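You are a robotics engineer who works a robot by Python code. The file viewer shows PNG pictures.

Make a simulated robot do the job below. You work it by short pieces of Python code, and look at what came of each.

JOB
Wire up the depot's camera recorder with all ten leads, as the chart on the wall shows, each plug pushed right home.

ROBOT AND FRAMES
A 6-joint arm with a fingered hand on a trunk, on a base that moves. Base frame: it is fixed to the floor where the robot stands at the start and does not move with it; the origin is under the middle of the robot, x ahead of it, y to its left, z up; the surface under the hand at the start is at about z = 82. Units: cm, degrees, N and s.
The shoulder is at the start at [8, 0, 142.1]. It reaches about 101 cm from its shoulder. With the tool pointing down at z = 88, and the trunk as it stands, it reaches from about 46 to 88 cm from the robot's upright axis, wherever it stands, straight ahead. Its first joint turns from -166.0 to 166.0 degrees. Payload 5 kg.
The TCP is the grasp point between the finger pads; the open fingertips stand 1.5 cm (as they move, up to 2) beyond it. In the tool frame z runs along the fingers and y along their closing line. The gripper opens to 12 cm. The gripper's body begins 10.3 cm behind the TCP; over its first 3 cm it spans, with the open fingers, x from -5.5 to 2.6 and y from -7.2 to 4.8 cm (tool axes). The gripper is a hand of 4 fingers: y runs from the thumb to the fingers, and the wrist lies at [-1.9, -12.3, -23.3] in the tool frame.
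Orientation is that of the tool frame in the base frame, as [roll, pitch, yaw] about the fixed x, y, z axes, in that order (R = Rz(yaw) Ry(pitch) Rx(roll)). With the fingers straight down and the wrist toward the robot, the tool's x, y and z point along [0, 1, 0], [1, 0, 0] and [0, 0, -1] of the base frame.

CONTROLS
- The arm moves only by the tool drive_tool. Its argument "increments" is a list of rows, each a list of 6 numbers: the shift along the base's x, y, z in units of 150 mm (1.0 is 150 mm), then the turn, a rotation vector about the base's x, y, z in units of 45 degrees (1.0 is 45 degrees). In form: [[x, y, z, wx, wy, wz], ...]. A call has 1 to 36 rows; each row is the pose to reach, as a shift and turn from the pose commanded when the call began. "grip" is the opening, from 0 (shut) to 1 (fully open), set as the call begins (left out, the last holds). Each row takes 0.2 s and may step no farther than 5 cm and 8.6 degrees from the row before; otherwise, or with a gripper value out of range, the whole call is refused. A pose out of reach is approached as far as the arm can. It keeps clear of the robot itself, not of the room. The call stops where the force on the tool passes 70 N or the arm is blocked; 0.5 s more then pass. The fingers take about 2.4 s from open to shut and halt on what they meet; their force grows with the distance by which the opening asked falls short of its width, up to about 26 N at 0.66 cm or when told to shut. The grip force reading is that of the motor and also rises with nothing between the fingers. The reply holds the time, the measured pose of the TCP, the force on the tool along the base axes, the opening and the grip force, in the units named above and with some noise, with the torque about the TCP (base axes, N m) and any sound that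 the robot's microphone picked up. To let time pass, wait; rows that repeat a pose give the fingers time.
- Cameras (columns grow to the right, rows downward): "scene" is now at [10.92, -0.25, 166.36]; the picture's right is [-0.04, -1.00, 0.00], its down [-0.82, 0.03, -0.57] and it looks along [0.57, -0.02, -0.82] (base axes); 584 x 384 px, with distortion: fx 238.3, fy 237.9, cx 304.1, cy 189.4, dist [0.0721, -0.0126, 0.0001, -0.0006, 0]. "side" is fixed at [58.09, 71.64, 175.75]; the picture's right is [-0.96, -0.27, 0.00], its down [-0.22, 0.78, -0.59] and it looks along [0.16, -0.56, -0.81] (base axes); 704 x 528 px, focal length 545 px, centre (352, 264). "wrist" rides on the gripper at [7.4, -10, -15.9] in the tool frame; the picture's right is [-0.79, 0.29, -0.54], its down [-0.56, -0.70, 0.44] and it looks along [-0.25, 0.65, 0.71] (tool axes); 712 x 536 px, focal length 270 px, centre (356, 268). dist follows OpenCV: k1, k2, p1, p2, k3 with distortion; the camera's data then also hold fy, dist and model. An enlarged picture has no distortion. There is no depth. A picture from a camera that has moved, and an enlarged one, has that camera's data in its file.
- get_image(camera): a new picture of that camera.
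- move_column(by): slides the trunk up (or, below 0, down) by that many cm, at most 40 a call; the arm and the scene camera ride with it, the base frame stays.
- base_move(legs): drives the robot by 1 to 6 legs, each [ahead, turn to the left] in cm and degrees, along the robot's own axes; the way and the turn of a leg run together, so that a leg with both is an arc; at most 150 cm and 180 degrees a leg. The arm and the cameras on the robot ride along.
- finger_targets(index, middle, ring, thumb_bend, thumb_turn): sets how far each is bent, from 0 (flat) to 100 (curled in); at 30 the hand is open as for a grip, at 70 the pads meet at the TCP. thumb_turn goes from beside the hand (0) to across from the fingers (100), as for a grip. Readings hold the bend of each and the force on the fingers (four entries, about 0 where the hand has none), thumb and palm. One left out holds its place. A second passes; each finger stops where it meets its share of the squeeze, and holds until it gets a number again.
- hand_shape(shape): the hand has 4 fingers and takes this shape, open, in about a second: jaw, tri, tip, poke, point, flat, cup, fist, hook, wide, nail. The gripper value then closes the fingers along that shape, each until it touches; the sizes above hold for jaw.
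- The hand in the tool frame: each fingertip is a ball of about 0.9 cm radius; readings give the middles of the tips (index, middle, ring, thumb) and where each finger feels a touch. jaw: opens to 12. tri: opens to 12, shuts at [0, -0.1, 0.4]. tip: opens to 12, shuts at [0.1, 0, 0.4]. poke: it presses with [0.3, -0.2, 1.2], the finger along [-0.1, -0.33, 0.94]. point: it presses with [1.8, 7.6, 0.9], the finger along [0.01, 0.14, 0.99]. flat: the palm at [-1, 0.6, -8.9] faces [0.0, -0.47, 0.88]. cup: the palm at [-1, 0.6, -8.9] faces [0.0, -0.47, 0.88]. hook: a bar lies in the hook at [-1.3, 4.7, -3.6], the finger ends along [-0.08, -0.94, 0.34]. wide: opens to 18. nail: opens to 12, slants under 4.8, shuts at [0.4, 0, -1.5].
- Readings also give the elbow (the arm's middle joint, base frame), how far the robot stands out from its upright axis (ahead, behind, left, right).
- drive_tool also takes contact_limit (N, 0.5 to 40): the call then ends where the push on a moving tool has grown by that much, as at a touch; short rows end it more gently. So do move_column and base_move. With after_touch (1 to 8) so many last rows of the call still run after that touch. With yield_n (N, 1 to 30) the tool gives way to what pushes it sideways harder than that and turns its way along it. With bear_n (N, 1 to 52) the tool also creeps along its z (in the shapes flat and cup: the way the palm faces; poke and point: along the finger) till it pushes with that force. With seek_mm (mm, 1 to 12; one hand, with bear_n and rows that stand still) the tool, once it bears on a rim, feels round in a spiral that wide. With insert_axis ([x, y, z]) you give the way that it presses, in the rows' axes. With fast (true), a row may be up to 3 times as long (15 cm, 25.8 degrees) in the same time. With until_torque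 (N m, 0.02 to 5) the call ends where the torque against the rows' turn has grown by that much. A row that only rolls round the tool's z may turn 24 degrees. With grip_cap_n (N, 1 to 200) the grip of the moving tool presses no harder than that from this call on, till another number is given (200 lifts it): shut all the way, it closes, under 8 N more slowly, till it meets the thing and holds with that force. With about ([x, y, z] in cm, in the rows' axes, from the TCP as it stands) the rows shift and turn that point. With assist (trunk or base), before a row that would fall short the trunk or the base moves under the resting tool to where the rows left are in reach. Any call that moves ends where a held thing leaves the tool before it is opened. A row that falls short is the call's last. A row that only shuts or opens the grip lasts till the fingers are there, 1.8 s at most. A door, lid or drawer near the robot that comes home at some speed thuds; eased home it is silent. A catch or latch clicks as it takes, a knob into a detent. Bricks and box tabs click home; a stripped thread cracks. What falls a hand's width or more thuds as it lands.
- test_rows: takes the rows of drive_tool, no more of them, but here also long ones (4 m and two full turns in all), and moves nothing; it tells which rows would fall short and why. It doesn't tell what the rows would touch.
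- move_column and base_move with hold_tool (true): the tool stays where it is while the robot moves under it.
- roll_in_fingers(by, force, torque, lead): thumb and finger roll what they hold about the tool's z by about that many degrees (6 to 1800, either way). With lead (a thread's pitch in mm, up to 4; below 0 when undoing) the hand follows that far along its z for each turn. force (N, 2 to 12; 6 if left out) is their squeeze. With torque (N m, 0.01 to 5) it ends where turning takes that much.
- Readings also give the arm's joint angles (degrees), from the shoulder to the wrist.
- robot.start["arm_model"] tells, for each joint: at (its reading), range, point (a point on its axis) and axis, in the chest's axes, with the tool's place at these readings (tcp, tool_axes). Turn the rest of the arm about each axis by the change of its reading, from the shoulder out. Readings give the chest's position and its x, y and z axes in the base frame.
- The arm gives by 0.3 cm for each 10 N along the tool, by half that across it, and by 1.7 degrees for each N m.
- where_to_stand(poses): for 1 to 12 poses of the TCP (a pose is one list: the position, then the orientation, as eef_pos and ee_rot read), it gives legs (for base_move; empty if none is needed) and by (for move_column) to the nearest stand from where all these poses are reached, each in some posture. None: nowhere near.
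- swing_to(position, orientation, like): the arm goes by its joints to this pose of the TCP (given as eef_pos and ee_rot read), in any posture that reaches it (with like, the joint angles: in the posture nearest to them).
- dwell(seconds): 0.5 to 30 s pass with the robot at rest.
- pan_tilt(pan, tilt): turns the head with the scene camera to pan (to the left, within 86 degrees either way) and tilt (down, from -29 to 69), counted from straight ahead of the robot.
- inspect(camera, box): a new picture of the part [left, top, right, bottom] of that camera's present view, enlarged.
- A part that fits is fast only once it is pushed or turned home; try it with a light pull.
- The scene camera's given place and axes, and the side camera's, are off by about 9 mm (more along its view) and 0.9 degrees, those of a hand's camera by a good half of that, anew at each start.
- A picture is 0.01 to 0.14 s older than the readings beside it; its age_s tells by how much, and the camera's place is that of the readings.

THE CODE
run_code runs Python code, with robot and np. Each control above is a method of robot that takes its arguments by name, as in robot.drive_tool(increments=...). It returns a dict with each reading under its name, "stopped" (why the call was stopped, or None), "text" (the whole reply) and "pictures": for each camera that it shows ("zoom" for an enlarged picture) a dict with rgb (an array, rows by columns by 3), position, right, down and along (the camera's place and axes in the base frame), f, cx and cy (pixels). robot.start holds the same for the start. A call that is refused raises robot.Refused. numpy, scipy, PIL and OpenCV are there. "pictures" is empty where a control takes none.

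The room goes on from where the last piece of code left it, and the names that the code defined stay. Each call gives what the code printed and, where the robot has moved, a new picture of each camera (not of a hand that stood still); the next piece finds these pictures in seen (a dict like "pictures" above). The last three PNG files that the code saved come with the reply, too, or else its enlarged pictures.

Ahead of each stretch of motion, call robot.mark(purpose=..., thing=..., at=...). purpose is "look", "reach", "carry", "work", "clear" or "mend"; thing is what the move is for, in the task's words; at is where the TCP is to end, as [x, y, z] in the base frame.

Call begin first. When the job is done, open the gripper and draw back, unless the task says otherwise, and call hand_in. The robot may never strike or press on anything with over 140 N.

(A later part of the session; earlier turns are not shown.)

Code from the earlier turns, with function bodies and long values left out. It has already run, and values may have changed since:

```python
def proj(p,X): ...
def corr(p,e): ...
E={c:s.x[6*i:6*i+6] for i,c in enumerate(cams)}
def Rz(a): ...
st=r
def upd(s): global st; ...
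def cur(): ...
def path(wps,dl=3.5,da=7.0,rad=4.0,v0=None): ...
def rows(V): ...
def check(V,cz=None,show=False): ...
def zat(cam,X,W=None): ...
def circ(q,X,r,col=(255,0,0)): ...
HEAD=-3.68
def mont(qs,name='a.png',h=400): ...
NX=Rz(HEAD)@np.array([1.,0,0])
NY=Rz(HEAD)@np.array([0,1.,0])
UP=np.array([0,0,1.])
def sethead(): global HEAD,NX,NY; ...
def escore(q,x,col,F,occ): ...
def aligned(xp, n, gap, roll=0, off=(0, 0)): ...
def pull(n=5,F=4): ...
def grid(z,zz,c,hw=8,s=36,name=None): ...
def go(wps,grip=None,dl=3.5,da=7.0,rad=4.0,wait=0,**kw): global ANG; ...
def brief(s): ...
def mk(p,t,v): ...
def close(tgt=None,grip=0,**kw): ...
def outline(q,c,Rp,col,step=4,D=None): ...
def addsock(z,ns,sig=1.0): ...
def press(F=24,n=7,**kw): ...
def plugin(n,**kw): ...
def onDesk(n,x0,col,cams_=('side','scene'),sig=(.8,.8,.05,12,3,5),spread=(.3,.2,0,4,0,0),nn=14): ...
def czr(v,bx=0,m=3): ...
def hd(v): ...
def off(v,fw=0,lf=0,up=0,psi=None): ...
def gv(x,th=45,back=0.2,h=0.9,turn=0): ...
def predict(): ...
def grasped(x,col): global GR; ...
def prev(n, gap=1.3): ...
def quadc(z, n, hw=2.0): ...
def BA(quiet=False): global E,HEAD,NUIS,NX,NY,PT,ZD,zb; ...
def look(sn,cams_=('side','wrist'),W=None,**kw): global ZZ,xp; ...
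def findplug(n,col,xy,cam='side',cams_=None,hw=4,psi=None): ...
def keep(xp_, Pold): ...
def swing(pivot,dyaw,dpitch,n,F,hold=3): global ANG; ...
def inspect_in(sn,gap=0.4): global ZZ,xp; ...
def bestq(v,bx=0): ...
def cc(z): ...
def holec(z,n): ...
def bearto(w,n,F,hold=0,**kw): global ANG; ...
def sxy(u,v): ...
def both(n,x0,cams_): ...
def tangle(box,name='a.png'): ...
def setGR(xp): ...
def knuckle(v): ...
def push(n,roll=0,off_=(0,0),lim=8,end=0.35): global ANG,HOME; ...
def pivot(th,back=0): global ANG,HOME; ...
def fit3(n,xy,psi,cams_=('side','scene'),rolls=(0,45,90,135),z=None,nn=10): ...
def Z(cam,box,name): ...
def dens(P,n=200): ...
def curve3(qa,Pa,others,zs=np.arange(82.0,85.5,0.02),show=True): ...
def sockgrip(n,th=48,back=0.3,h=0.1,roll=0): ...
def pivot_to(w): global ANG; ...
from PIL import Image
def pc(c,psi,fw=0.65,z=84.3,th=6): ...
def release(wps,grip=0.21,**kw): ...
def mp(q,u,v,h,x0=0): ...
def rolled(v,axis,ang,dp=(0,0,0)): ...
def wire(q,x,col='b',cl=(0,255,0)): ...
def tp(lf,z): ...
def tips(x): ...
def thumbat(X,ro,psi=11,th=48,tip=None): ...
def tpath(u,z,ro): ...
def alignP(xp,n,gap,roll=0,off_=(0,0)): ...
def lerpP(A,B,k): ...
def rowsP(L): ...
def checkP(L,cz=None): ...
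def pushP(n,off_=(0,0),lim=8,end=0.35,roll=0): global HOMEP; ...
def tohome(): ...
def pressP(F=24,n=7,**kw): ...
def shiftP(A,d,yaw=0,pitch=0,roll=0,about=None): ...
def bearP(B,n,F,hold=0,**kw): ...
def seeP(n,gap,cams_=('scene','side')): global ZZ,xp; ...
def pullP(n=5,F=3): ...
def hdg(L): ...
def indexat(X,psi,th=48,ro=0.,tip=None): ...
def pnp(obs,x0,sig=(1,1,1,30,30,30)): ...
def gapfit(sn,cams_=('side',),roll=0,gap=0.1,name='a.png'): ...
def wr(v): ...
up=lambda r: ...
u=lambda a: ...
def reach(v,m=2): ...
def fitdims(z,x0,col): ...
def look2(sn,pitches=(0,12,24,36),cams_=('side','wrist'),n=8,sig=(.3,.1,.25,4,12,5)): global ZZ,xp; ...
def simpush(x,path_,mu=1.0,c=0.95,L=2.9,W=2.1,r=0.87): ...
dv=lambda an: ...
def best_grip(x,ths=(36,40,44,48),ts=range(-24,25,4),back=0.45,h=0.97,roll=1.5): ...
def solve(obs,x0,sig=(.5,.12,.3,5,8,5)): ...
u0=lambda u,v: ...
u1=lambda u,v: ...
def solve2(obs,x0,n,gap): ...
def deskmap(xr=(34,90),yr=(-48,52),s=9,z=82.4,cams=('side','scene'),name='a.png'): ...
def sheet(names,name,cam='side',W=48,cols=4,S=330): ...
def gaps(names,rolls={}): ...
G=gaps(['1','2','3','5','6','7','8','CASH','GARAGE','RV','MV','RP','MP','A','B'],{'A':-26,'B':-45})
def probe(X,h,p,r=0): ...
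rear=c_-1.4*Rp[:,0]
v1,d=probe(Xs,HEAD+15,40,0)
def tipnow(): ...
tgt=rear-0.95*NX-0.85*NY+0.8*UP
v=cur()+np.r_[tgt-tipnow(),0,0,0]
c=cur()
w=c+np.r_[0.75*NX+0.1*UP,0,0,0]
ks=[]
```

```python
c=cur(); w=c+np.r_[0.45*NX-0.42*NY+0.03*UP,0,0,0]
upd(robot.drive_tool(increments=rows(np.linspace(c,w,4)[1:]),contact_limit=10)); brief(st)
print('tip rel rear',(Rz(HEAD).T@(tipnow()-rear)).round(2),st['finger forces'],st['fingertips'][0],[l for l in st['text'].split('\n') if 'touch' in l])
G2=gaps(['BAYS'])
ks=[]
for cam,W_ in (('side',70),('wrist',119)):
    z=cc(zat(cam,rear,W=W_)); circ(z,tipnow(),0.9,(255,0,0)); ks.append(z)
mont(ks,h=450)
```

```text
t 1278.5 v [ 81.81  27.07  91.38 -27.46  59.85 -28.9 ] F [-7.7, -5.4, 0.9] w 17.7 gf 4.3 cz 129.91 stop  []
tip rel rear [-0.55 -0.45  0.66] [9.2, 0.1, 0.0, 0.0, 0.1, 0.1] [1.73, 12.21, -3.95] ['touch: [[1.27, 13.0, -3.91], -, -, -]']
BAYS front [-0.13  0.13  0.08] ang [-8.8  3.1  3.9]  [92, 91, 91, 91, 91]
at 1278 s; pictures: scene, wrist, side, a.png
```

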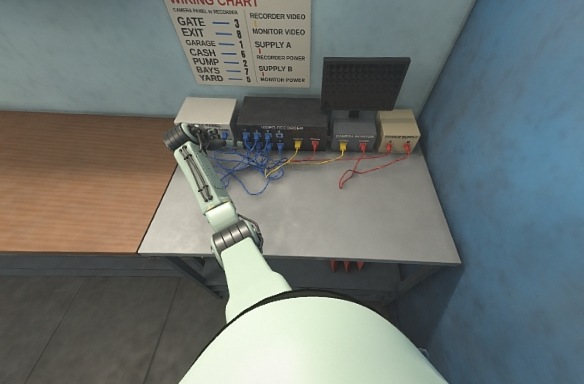

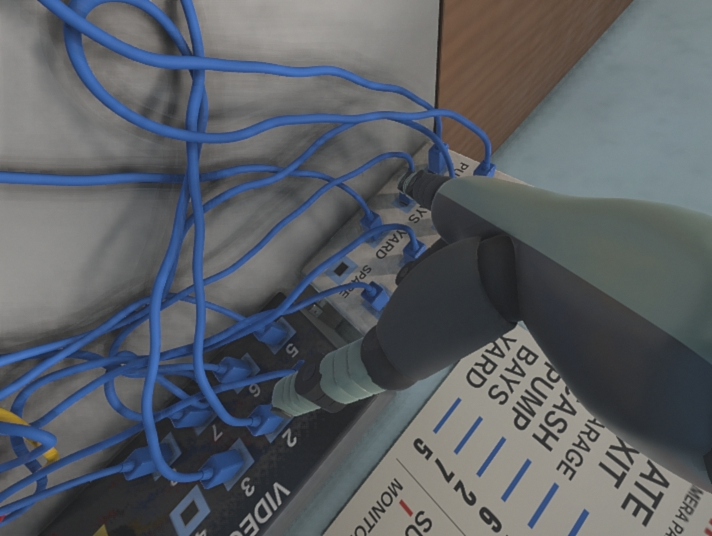

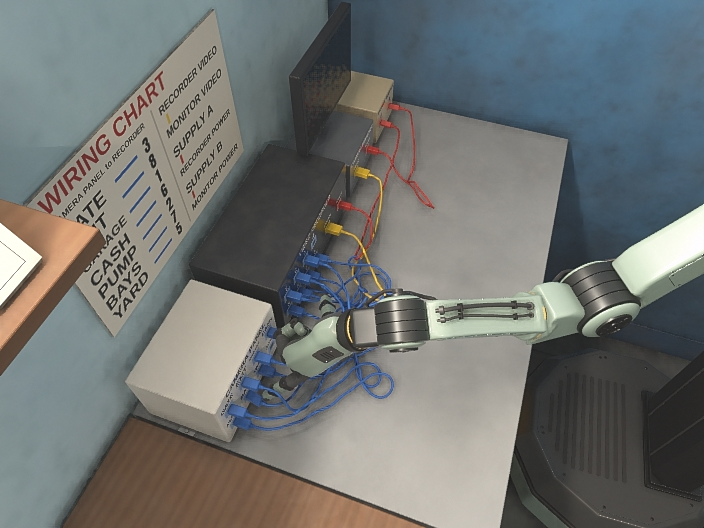

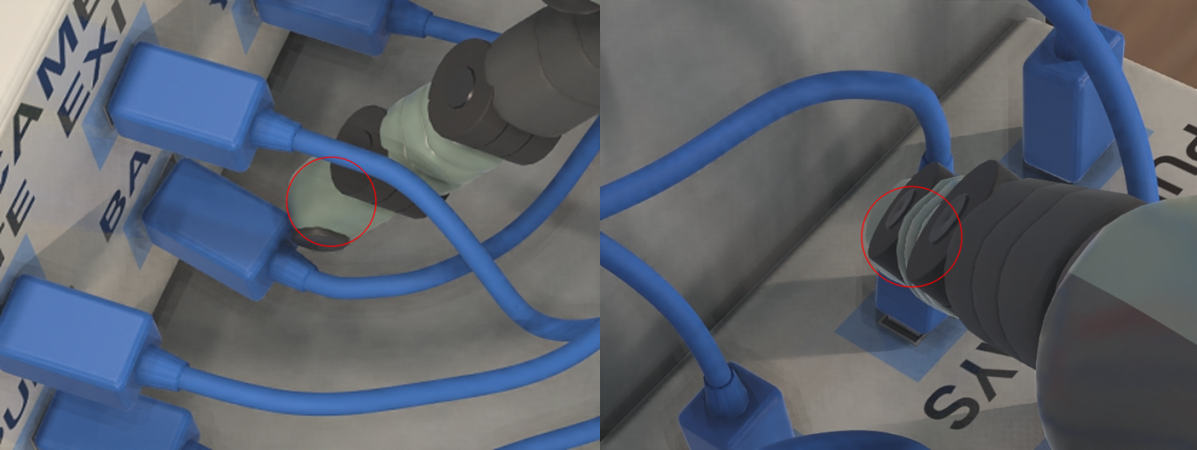

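```python
c=cur(); w=c+np.r_[0.12*NX-0.65*NY+0.1*UP,0,0,0]
upd(robot.drive_tool(increments=rows(np.linspace(c,w,4)[1:]),contact_limit=8)); brief(st)
print('tip rel rear',(Rz(HEAD).T@(tipnow()-rear)).round(2),st['finger forces'],st['fingertips'][0],[l for l in st['text'].split('\n') if 'touch' in l or 'bend' in l])
G2=gaps(['BAYS'])
ks=[]
for cam,W_ in (('side',70),('wrist',119)):
    z=cc(zat(cam,rear,W=W_)); circ(z,tipnow(),0.9,(255,0,0)); ks.append(z)
mont(ks,h=450)
```

```text
t 1279.6 v [ 81.85  27.05  91.5  -26.23  59.38 -28.56] F [-9.4, 1.3, 0.5] w 17.16 gf 4.0 cz 129.91 stop  []
tip rel rear [-0.34 -1.15  0.88] [7.8, 0.1, 0.0, 0.0, 0.0, 0.1] [1.61, 11.76, -3.27] ['bend: [0.0, 100.0, 100.0, 33.0, 91.0]', 'touch: [[1.09, 12.78, -3.33], -, -, -]']
BAYS front [-0.   -0.02  0.07] ang [3.7 2.3 8.1]  [113, 113, 112, 112, 112]
at 1280 s; pictures: scene, wrist, side, a.png
```

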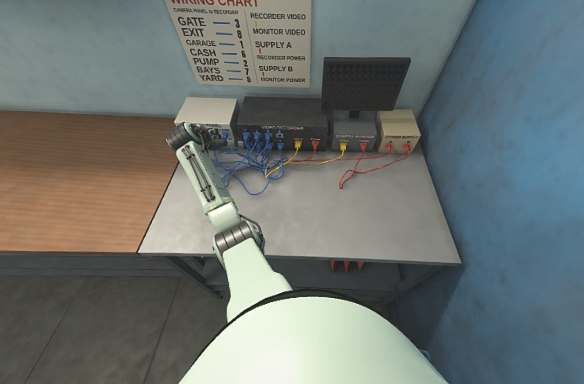

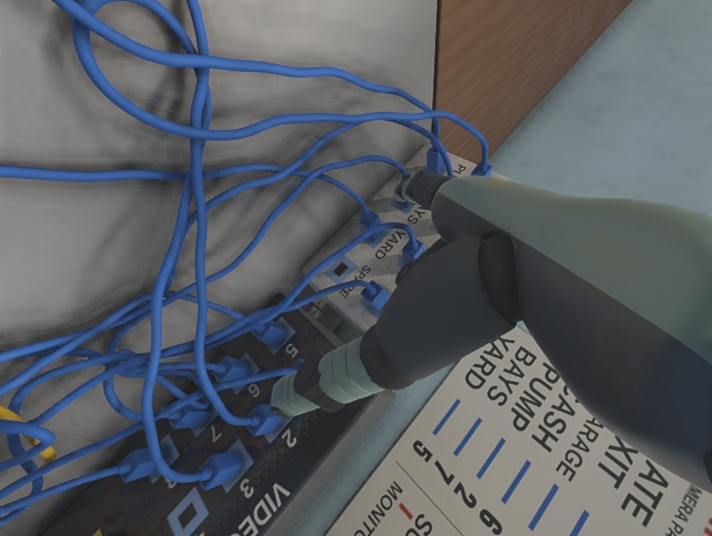

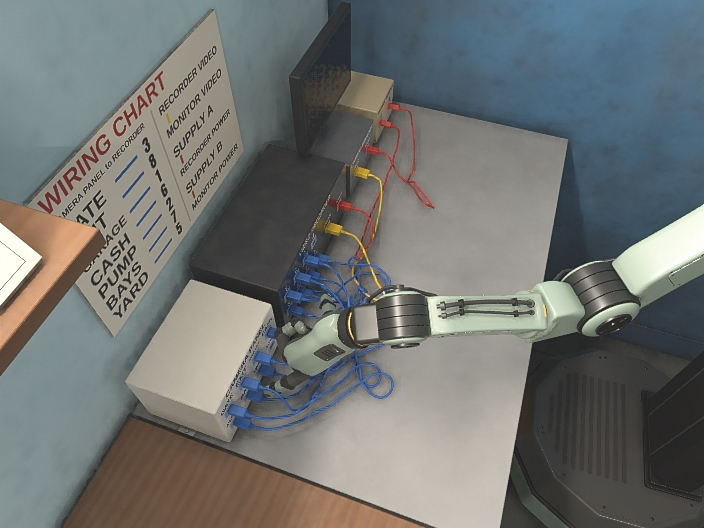

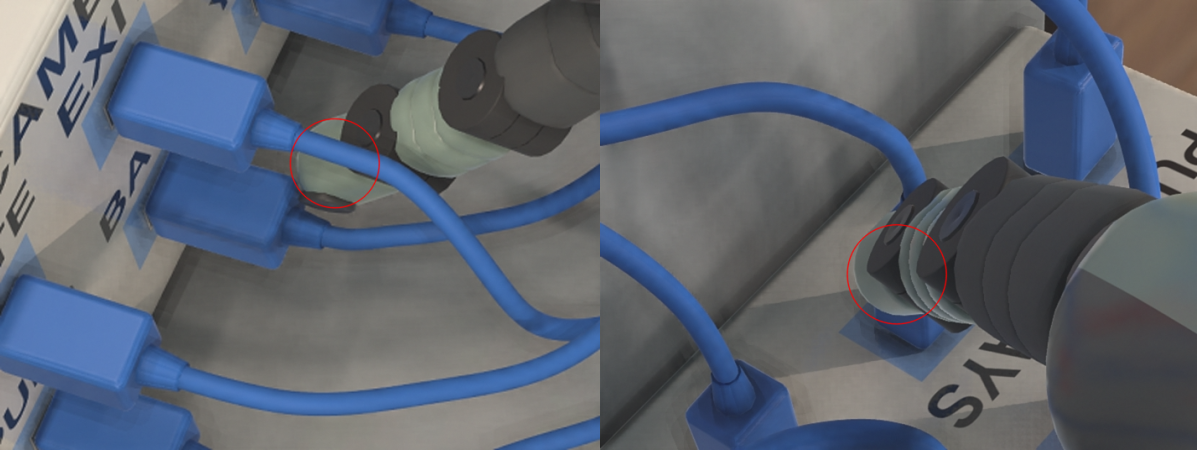

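```python
c=cur(); w1=c+np.r_[-1.0*NX+0.3*UP+0.15*NY,0,0,0]; w2=w1+np.r_[-9*d,0,0,0]; w3=w2+np.r_[-10,-2,5,0,-6,6]
mk('clear','BAYS plug',w3)
s=go([w1,w2,w3],dl=2.5,rad=1.5)
if s['stopped']:
    go([w2,w3],dl=2.5,rad=2)
G.update(gaps(['GATE','EXIT','GARAGE','CASH','PUMP','BAYS','YARD','1','2','3','5','6','7','8','RV','MV','RP','MP','A','B'],{'A':-26,'B':-60}))
sheet(['GATE','EXIT','GARAGE','CASH','PUMP','BAYS','YARD','A'],'a.png')
```

```text
rows 11 margin 14.9 elbow z 97 max dq 6.0 end [ -36.   30.  114.  -23. -100.  -70.]
t 1282.2 v [ 64.27  23.24 102.76 -28.29  54.23 -22.41] F [0.7, -0.4, 0.1] w 16.83 gf 0.0 cz 129.89 stop  []
GATE front [-0.08 -0.02  0.03] ang [1.9 1.  2.5]  [94, 93, 93, 93, 93]
EXIT front [-0.08 -0.05 -0.03] ang [ 1.3 -1.4  4.8]  [112, 112, 112, 111, 111]
GARAGE front [-0.04 -0.01  0.04] ang [2.5 1.4 2.6]  [120, 120, 120, 119, 119]
CASH front [-0.1  -0.03  0.04] ang [ 4.4  1.  10.3]  [147, 147, 147, 146, 146]
PUMP front [-0.09 -0.06 -0.08] ang [ 0.2 -3.3  4.9]  [108, 107, 106, 105, 105]
BAYS front [-0.02 -0.    0.09] ang [2.9 3.  7.3]  [119, 119, 119, 119, 119]
YARD front [-0.05  0.03  0.12] ang [3.5 4.3 4.8]  [130, 130, 130, 130, 130]
1 front [-0.07  0.03  0.04] ang [1.6 1.2 3.5]  [65, 65, 65, 65, 65]
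2 front [-0.06  0.04 -0.  ] ang [-0.4  0.6  1.6]  [54, 53, 53, 53, 53]
3 front [-0.08  0.1   0.05] ang [0.9 2.7 2.5]  [66, 65, 65, 64, 64]
5 front [-0.06  0.08  0.12] ang [ 2.7  4.5 11.1]  [124, 124, 124, 124, 124]
6 front [-0.03  0.03  0.06] ang [-0.5  3.2  6.3]  [53, 53, 53, 53, 53]
7 front [-0.05 -0.    0.07] ang [-1.   3.4  1.8]  [63, 62, 62, 62, 62]
8 front [-0.02 -0.08  0.03] ang [1.6 0.7 3.4]  [58, 57, 57, 57, 57]
RV front [-0.09  0.03  0.02] ang [ -1.5   0.9 -11.1]  [103, 103, 103, 103, 103]
MV front [-0.08 -0.02  0.01] ang [-2.5  1.3 -6.9]  [108, 108, 108, 108, 108]
RP front [-0.07  0.01  0.01] ang [-1.   1.2  2.9]  [102, 102, 102, 102, 102]
MP front [-0.06  0.01  0.05] ang [ 0.4  1.8 -2.5]  [106, 106, 106, 106, 106]
A front [-0.05 -0.17 -0.19] ang [ -7.4   0.7 -24.3]  [89, 89, 89, 89, 88]
B front [-0.01  0.04  0.01] ang [  0.8   1.7 -61.4]  [95, 95, 94, 94, 94]
at 1282 s; pictures: scene, wrist, side, a.png
```

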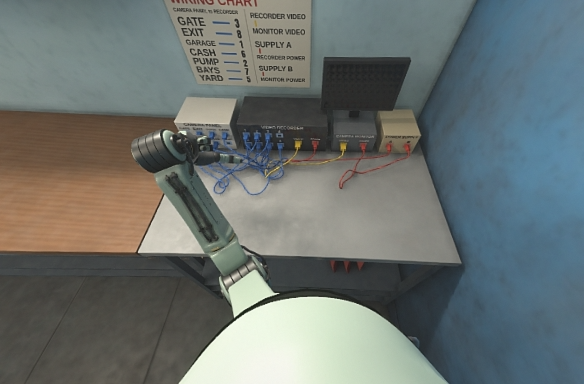

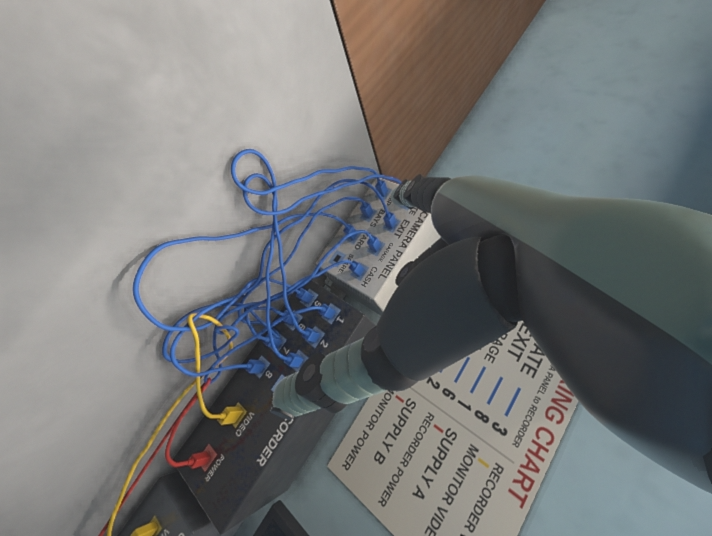

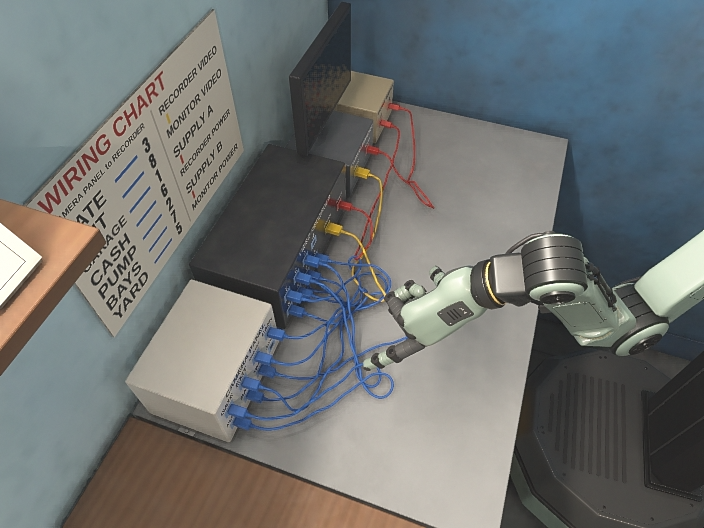

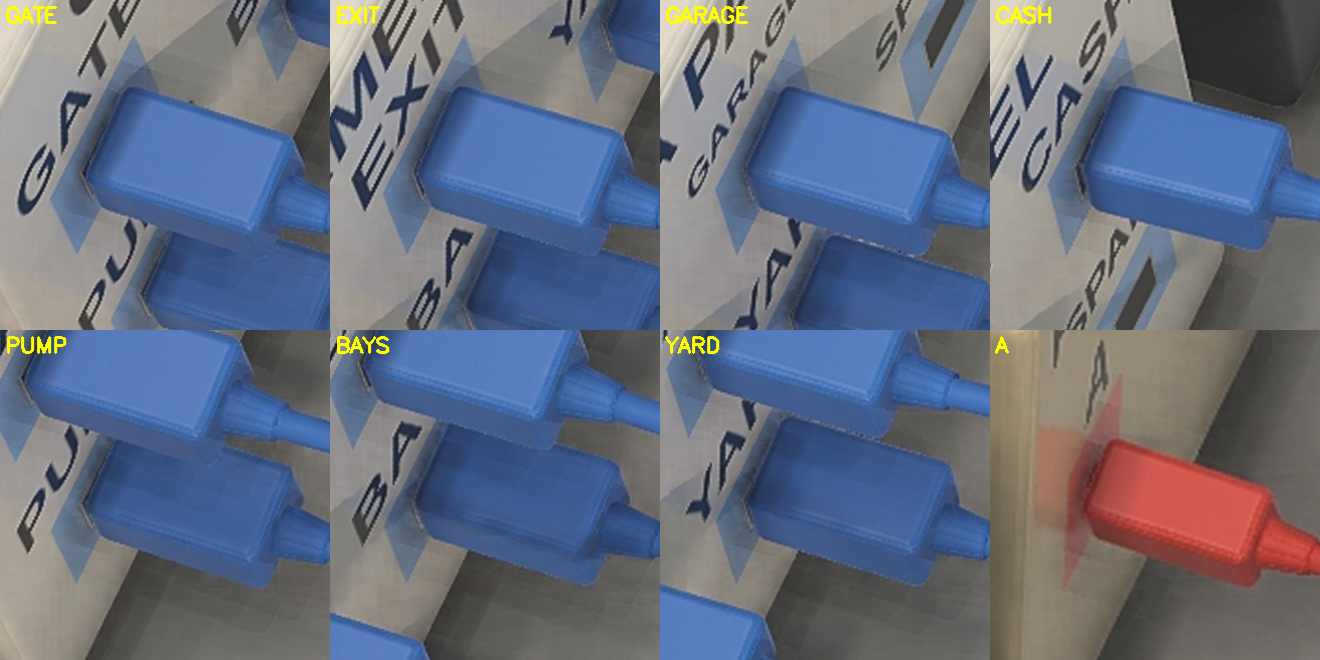

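```python
end=np.r_[53,12,106,-25,42,-5]
print(check(path([end])))
mk('clear','wired recorder',end)
upd(robot.hand_shape(shape='jaw'))
go([end],grip=1.0)
upd(robot.dwell(seconds=1.0)); brief(st)
G.update(gaps(['GATE','EXIT','GARAGE','CASH','PUMP','BAYS','YARD','1','2','3','5','6','7','8','RV','MV','RP','MP','A','B'],{'A':-26,'B':-60}))
p=Z('side',[190,60,470,440],'a.png')
p=Z('scene',[165,85,430,205],'b.png')
```

```text
rows 7 margin -4.0 elbow z 93 max dq 7.0 end [ -17.   21.  148.    3. -119.  -61.]
False
rows 7 margin -4.0 elbow z 93 max dq 7.0 end [ -17.   21.  148.    3. -119.  -61.]
Traceback (most recent call last):
  File "code482", line 5, in <module>
    go([end],grip=1.0)
    ~~^^^^^^^^^^^^^^^^
  File "code34", line 6, in go
    if not check(V): raise RuntimeError('path')
                     ^^^^^^^^^^^^^^^^^^^^^^^^^^
RuntimeError: path
at 1283 s; pictures: scene, wrist, side
```

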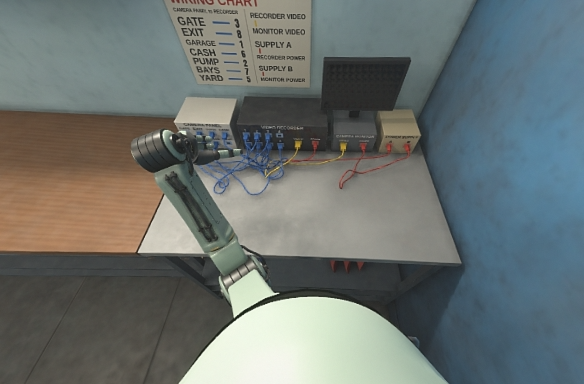

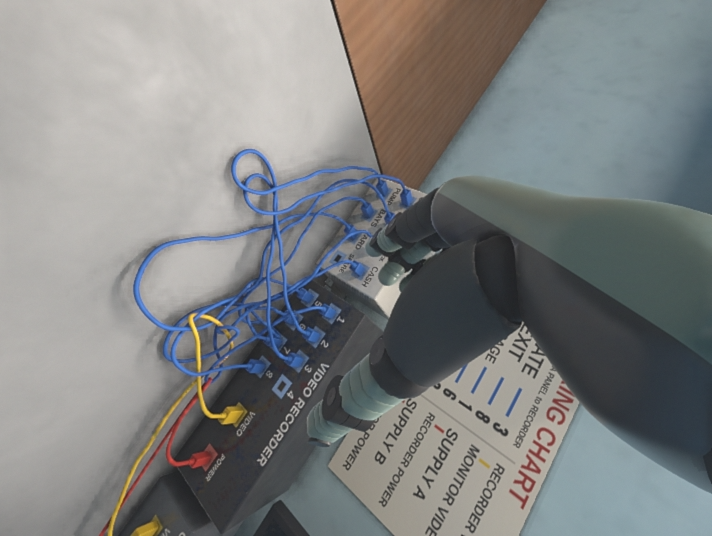

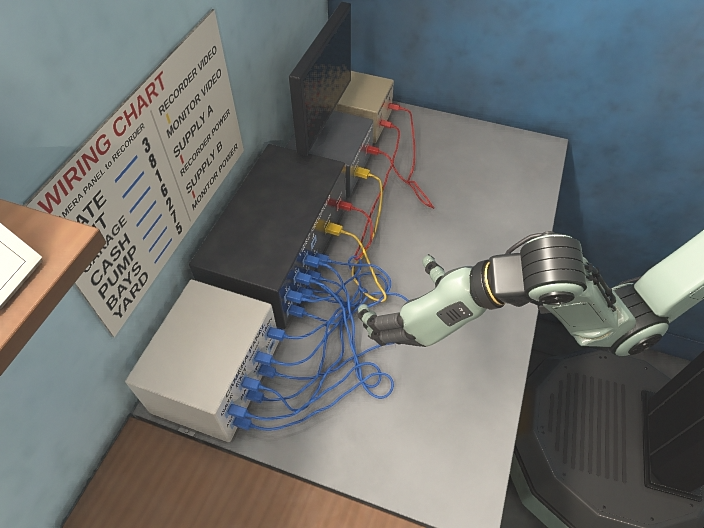

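```python
end=np.r_[57,24,105,-28,52,-18]
if check(path([end])):
    mk('clear','wired recorder',end); go([end])
G.update(gaps(['GATE','EXIT','GARAGE','CASH','PUMP','BAYS','YARD','1','2','3','5','6','7','8','RV','MV','RP','MP','A','B'],{'A':-26,'B':-60}))
p=Z('side',[190,60,470,440],'a.png')
p=Z('scene',[165,85,430,205],'b.png')
```

```text
rows 5 margin 6.5 elbow z 95 max dq 4.0 end [ -41.   27.  127.  -27. -108.  -67.]
rows 5 margin 6.5 elbow z 95 max dq 4.0 end [ -41.   27.  127.  -27. -108.  -67.]
t 1284.5 v [ 56.98  24.06 104.84 -27.6   51.87 -17.53] F [0.1, -0.1, -0.4] w 11.84 gf 0.0 cz 129.89 stop  []
GATE front [-0.09 -0.01  0.03] ang [1.9 0.9 2.7]  [93, 93, 93, 93, 92]
EXIT front [-0.07 -0.01  0.06] ang [3.  2.1 3.7]  [114, 113, 112, 112, 111]
GARAGE front [-0.04 -0.01  0.04] ang [2.6 1.5 2.5]  [120, 119, 119, 119, 119]
CASH front [-0.1  -0.03  0.04] ang [4.3 1.  9.4]  [151, 147, 146, 145, 145]
PUMP front [-0.09 -0.06 -0.08] ang [ 0.2 -3.3  4.6]  [108, 108, 106, 106, 105]
BAYS front [-0.02 -0.    0.09] ang [2.9 3.  7.6]  [119, 119, 119, 119, 119]
YARD front [-0.05  0.03  0.12] ang [3.5 4.4 5.2]  [131, 131, 131, 130, 130]
1 front [-0.08  0.03  0.04] ang [1.6 1.3 3.5]  [64, 64, 64, 64, 64]
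2 front [-0.05  0.05  0.02] ang [-0.1  1.4  1.5]  [53, 53, 52, 52, 52]
3 front [-0.08  0.08  0.02] ang [0.4 1.8 2.7]  [65, 65, 65, 65, 64]
5 front [-0.06  0.09  0.13] ang [ 3.1  5.1 11. ]  [124, 124, 124, 124, 124]
6 front [-0.03  0.03  0.06] ang [-0.6  3.1  6.3]  [53, 53, 53, 53, 53]
7 front [-0.04  0.04  0.12] ang [0.4 5.5 5.8]  [63, 63, 62, 62, 62]
8 front [-0.02 -0.05  0.03] ang [2.1 0.6 4.6]  [57, 57, 57, 57, 57]
RV front [-0.09  0.01  0.  ] ang [ -2.2   0.2 -10.4]  [102, 101, 101, 101, 101]
MV front [-0.09 -0.01  0.01] ang [-2.6  1.4 -6.6]  [108, 108, 108, 108, 108]
RP front [-0.07  0.01  0.02] ang [-1.   1.2  3. ]  [102, 102, 102, 102, 102]
MP front [-0.05  0.01  0.04] ang [ 0.3  1.7 -2.7]  [106, 106, 106, 106, 106]
A front [-0.05 -0.17 -0.19] ang [ -7.3   0.7 -24.3]  [89, 89, 89, 88, 88]
B front [-0.02  0.05  0.  ] ang [  0.9   1.5 -60.7]  [95, 95, 94, 94, 94]
at 1285 s; pictures: scene, wrist, side, a.png, b.png
```

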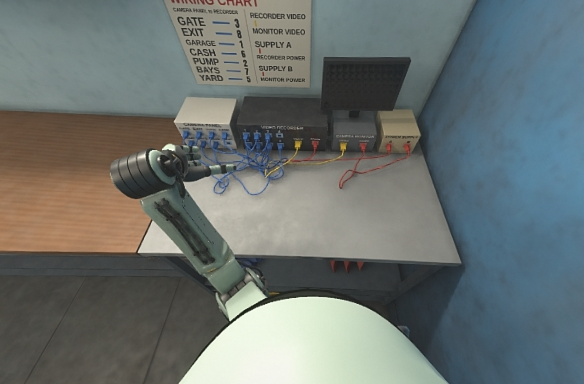

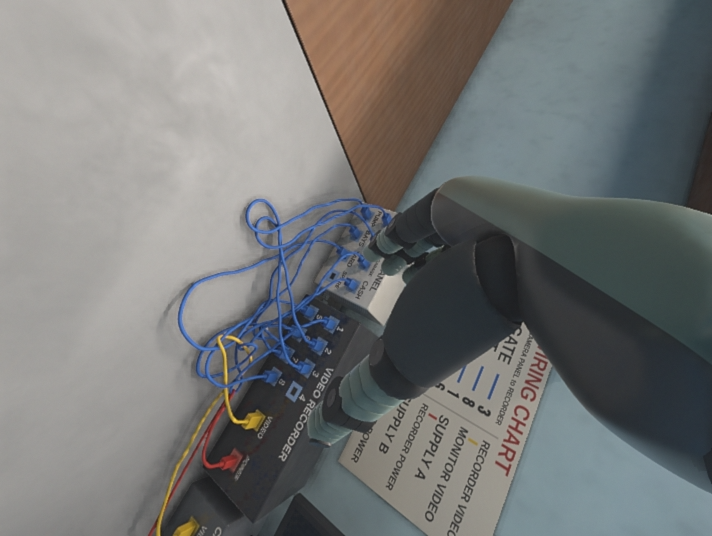

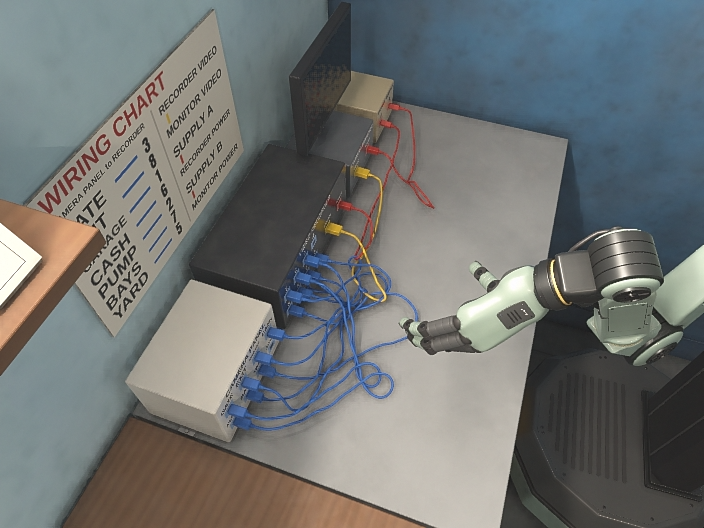

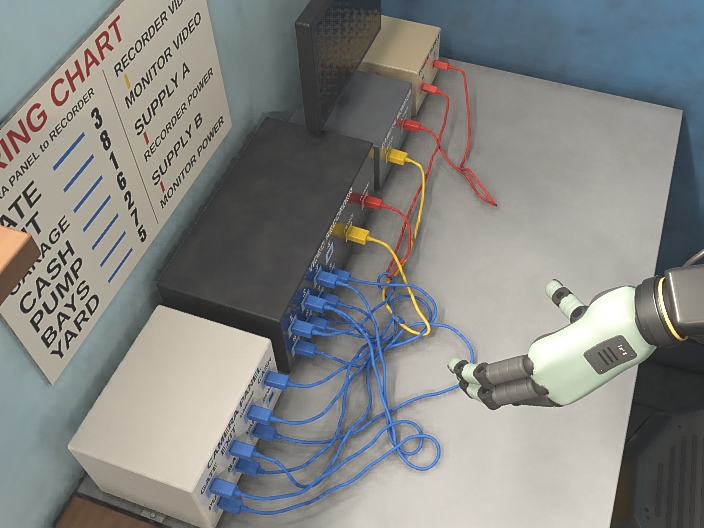

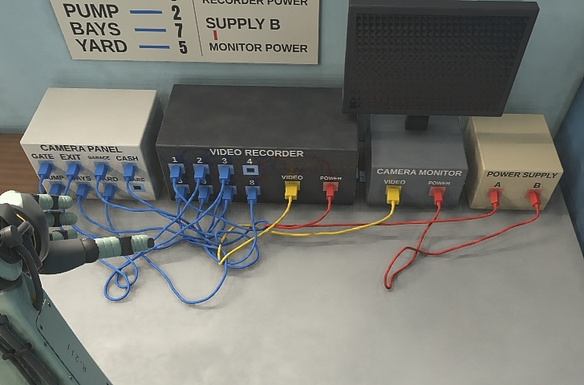

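```python
def tile(cam,X,W,n=2):
    base=corr(robot.get_image(camera=cam)['pictures'][cam],E[cam]); u,v=proj(base,X)[0]; h,w=base['rgb'].shape[:2]; H=W*h/w
    u0=np.clip(u-n*W/2,0,w-n*W); v0=np.clip(v-n*H/2,0,h-n*H)
    return np.vstack([np.hstack([np.asarray(robot.inspect(camera=cam,box=[float(u0+i*W),float(v0+j*H),float(u0+(i+1)*W),float(v0+(j+1)*H)])['pictures']['zoom']['rgb']) for i in range(n)]) for j in range(n)]).astype(np.uint8)
Image.fromarray(tile('side',np.array([76,21,85]),95)).save('/tmp/a.png')
Image.fromarray(tile('scene',np.array([76,18,85]),48)).save('/tmp/b.png')
Image.fromarray(tile('wrist',np.array([76,20,84]),115)).save('/tmp/c.png')
```

```text
at 1285 s; pictures: a.png, b.png, c.png
```

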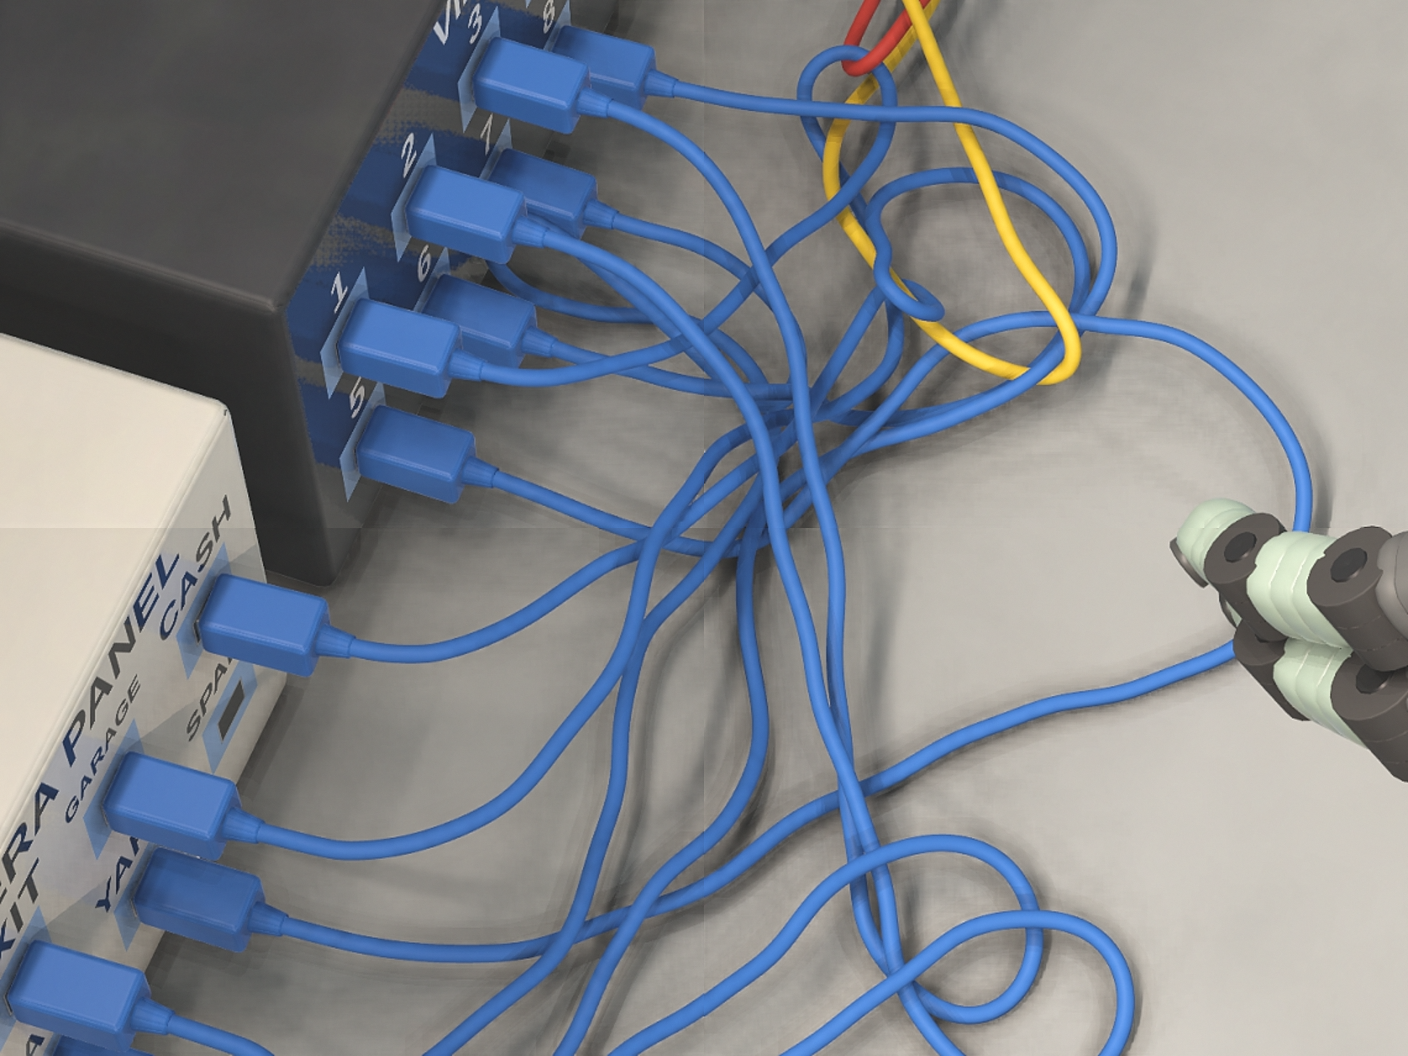

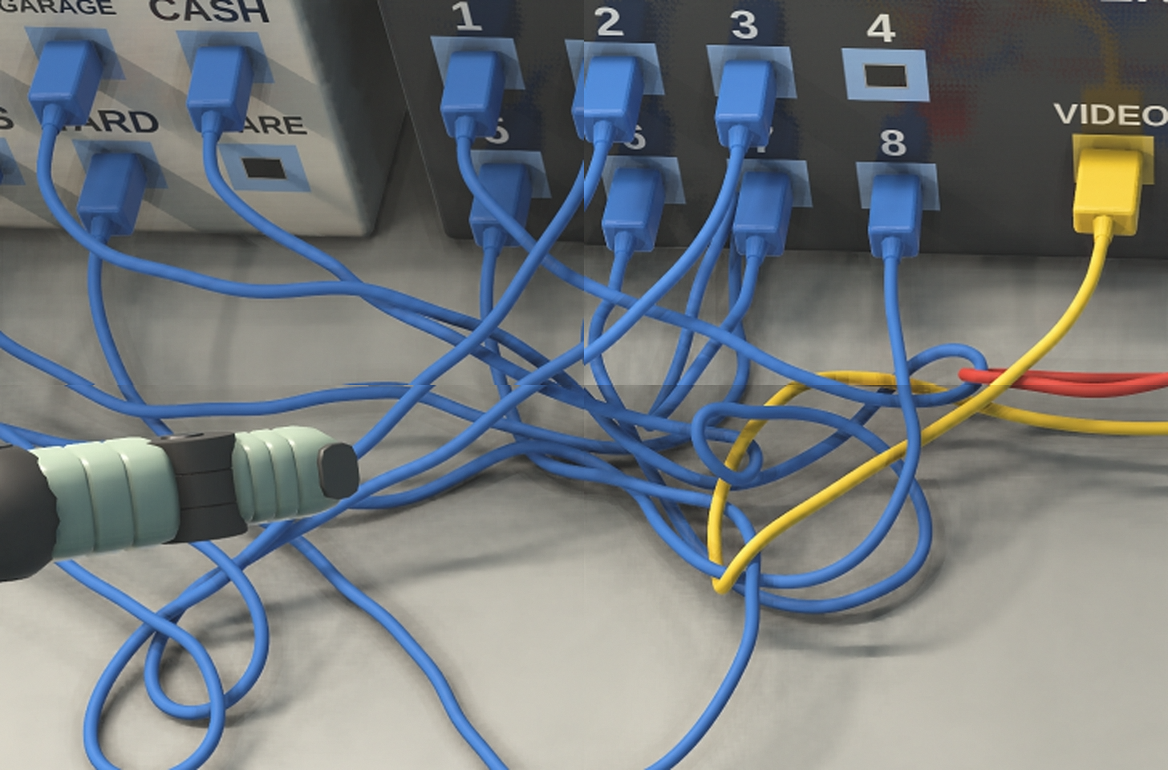

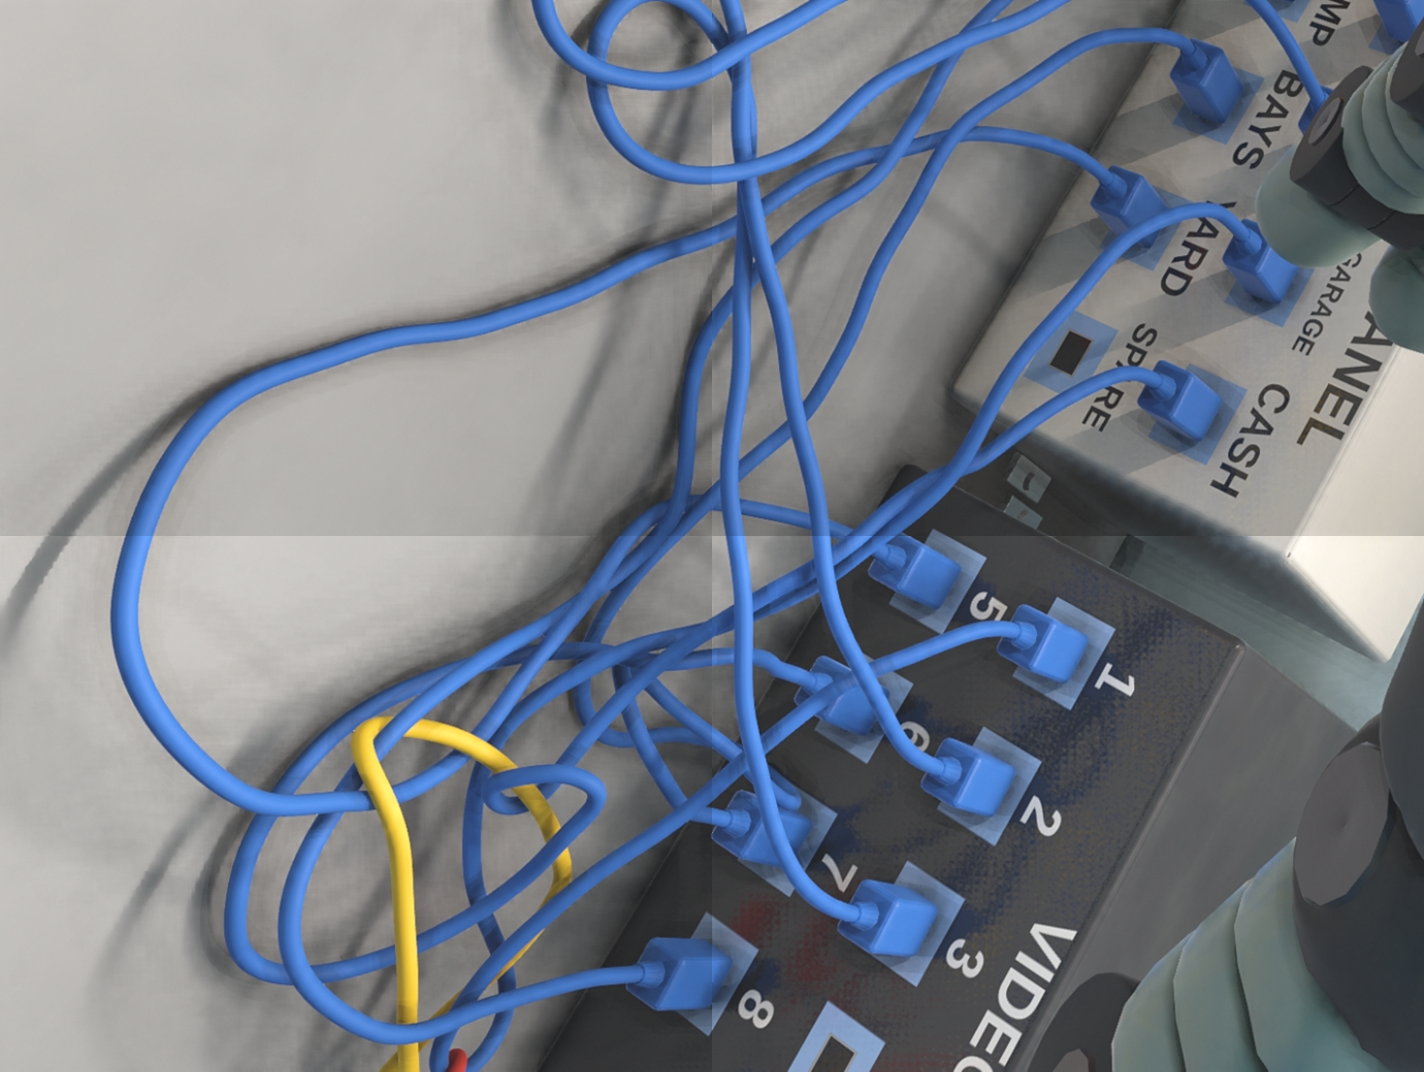

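Request:
hand_in()

```text
Handed in.
```

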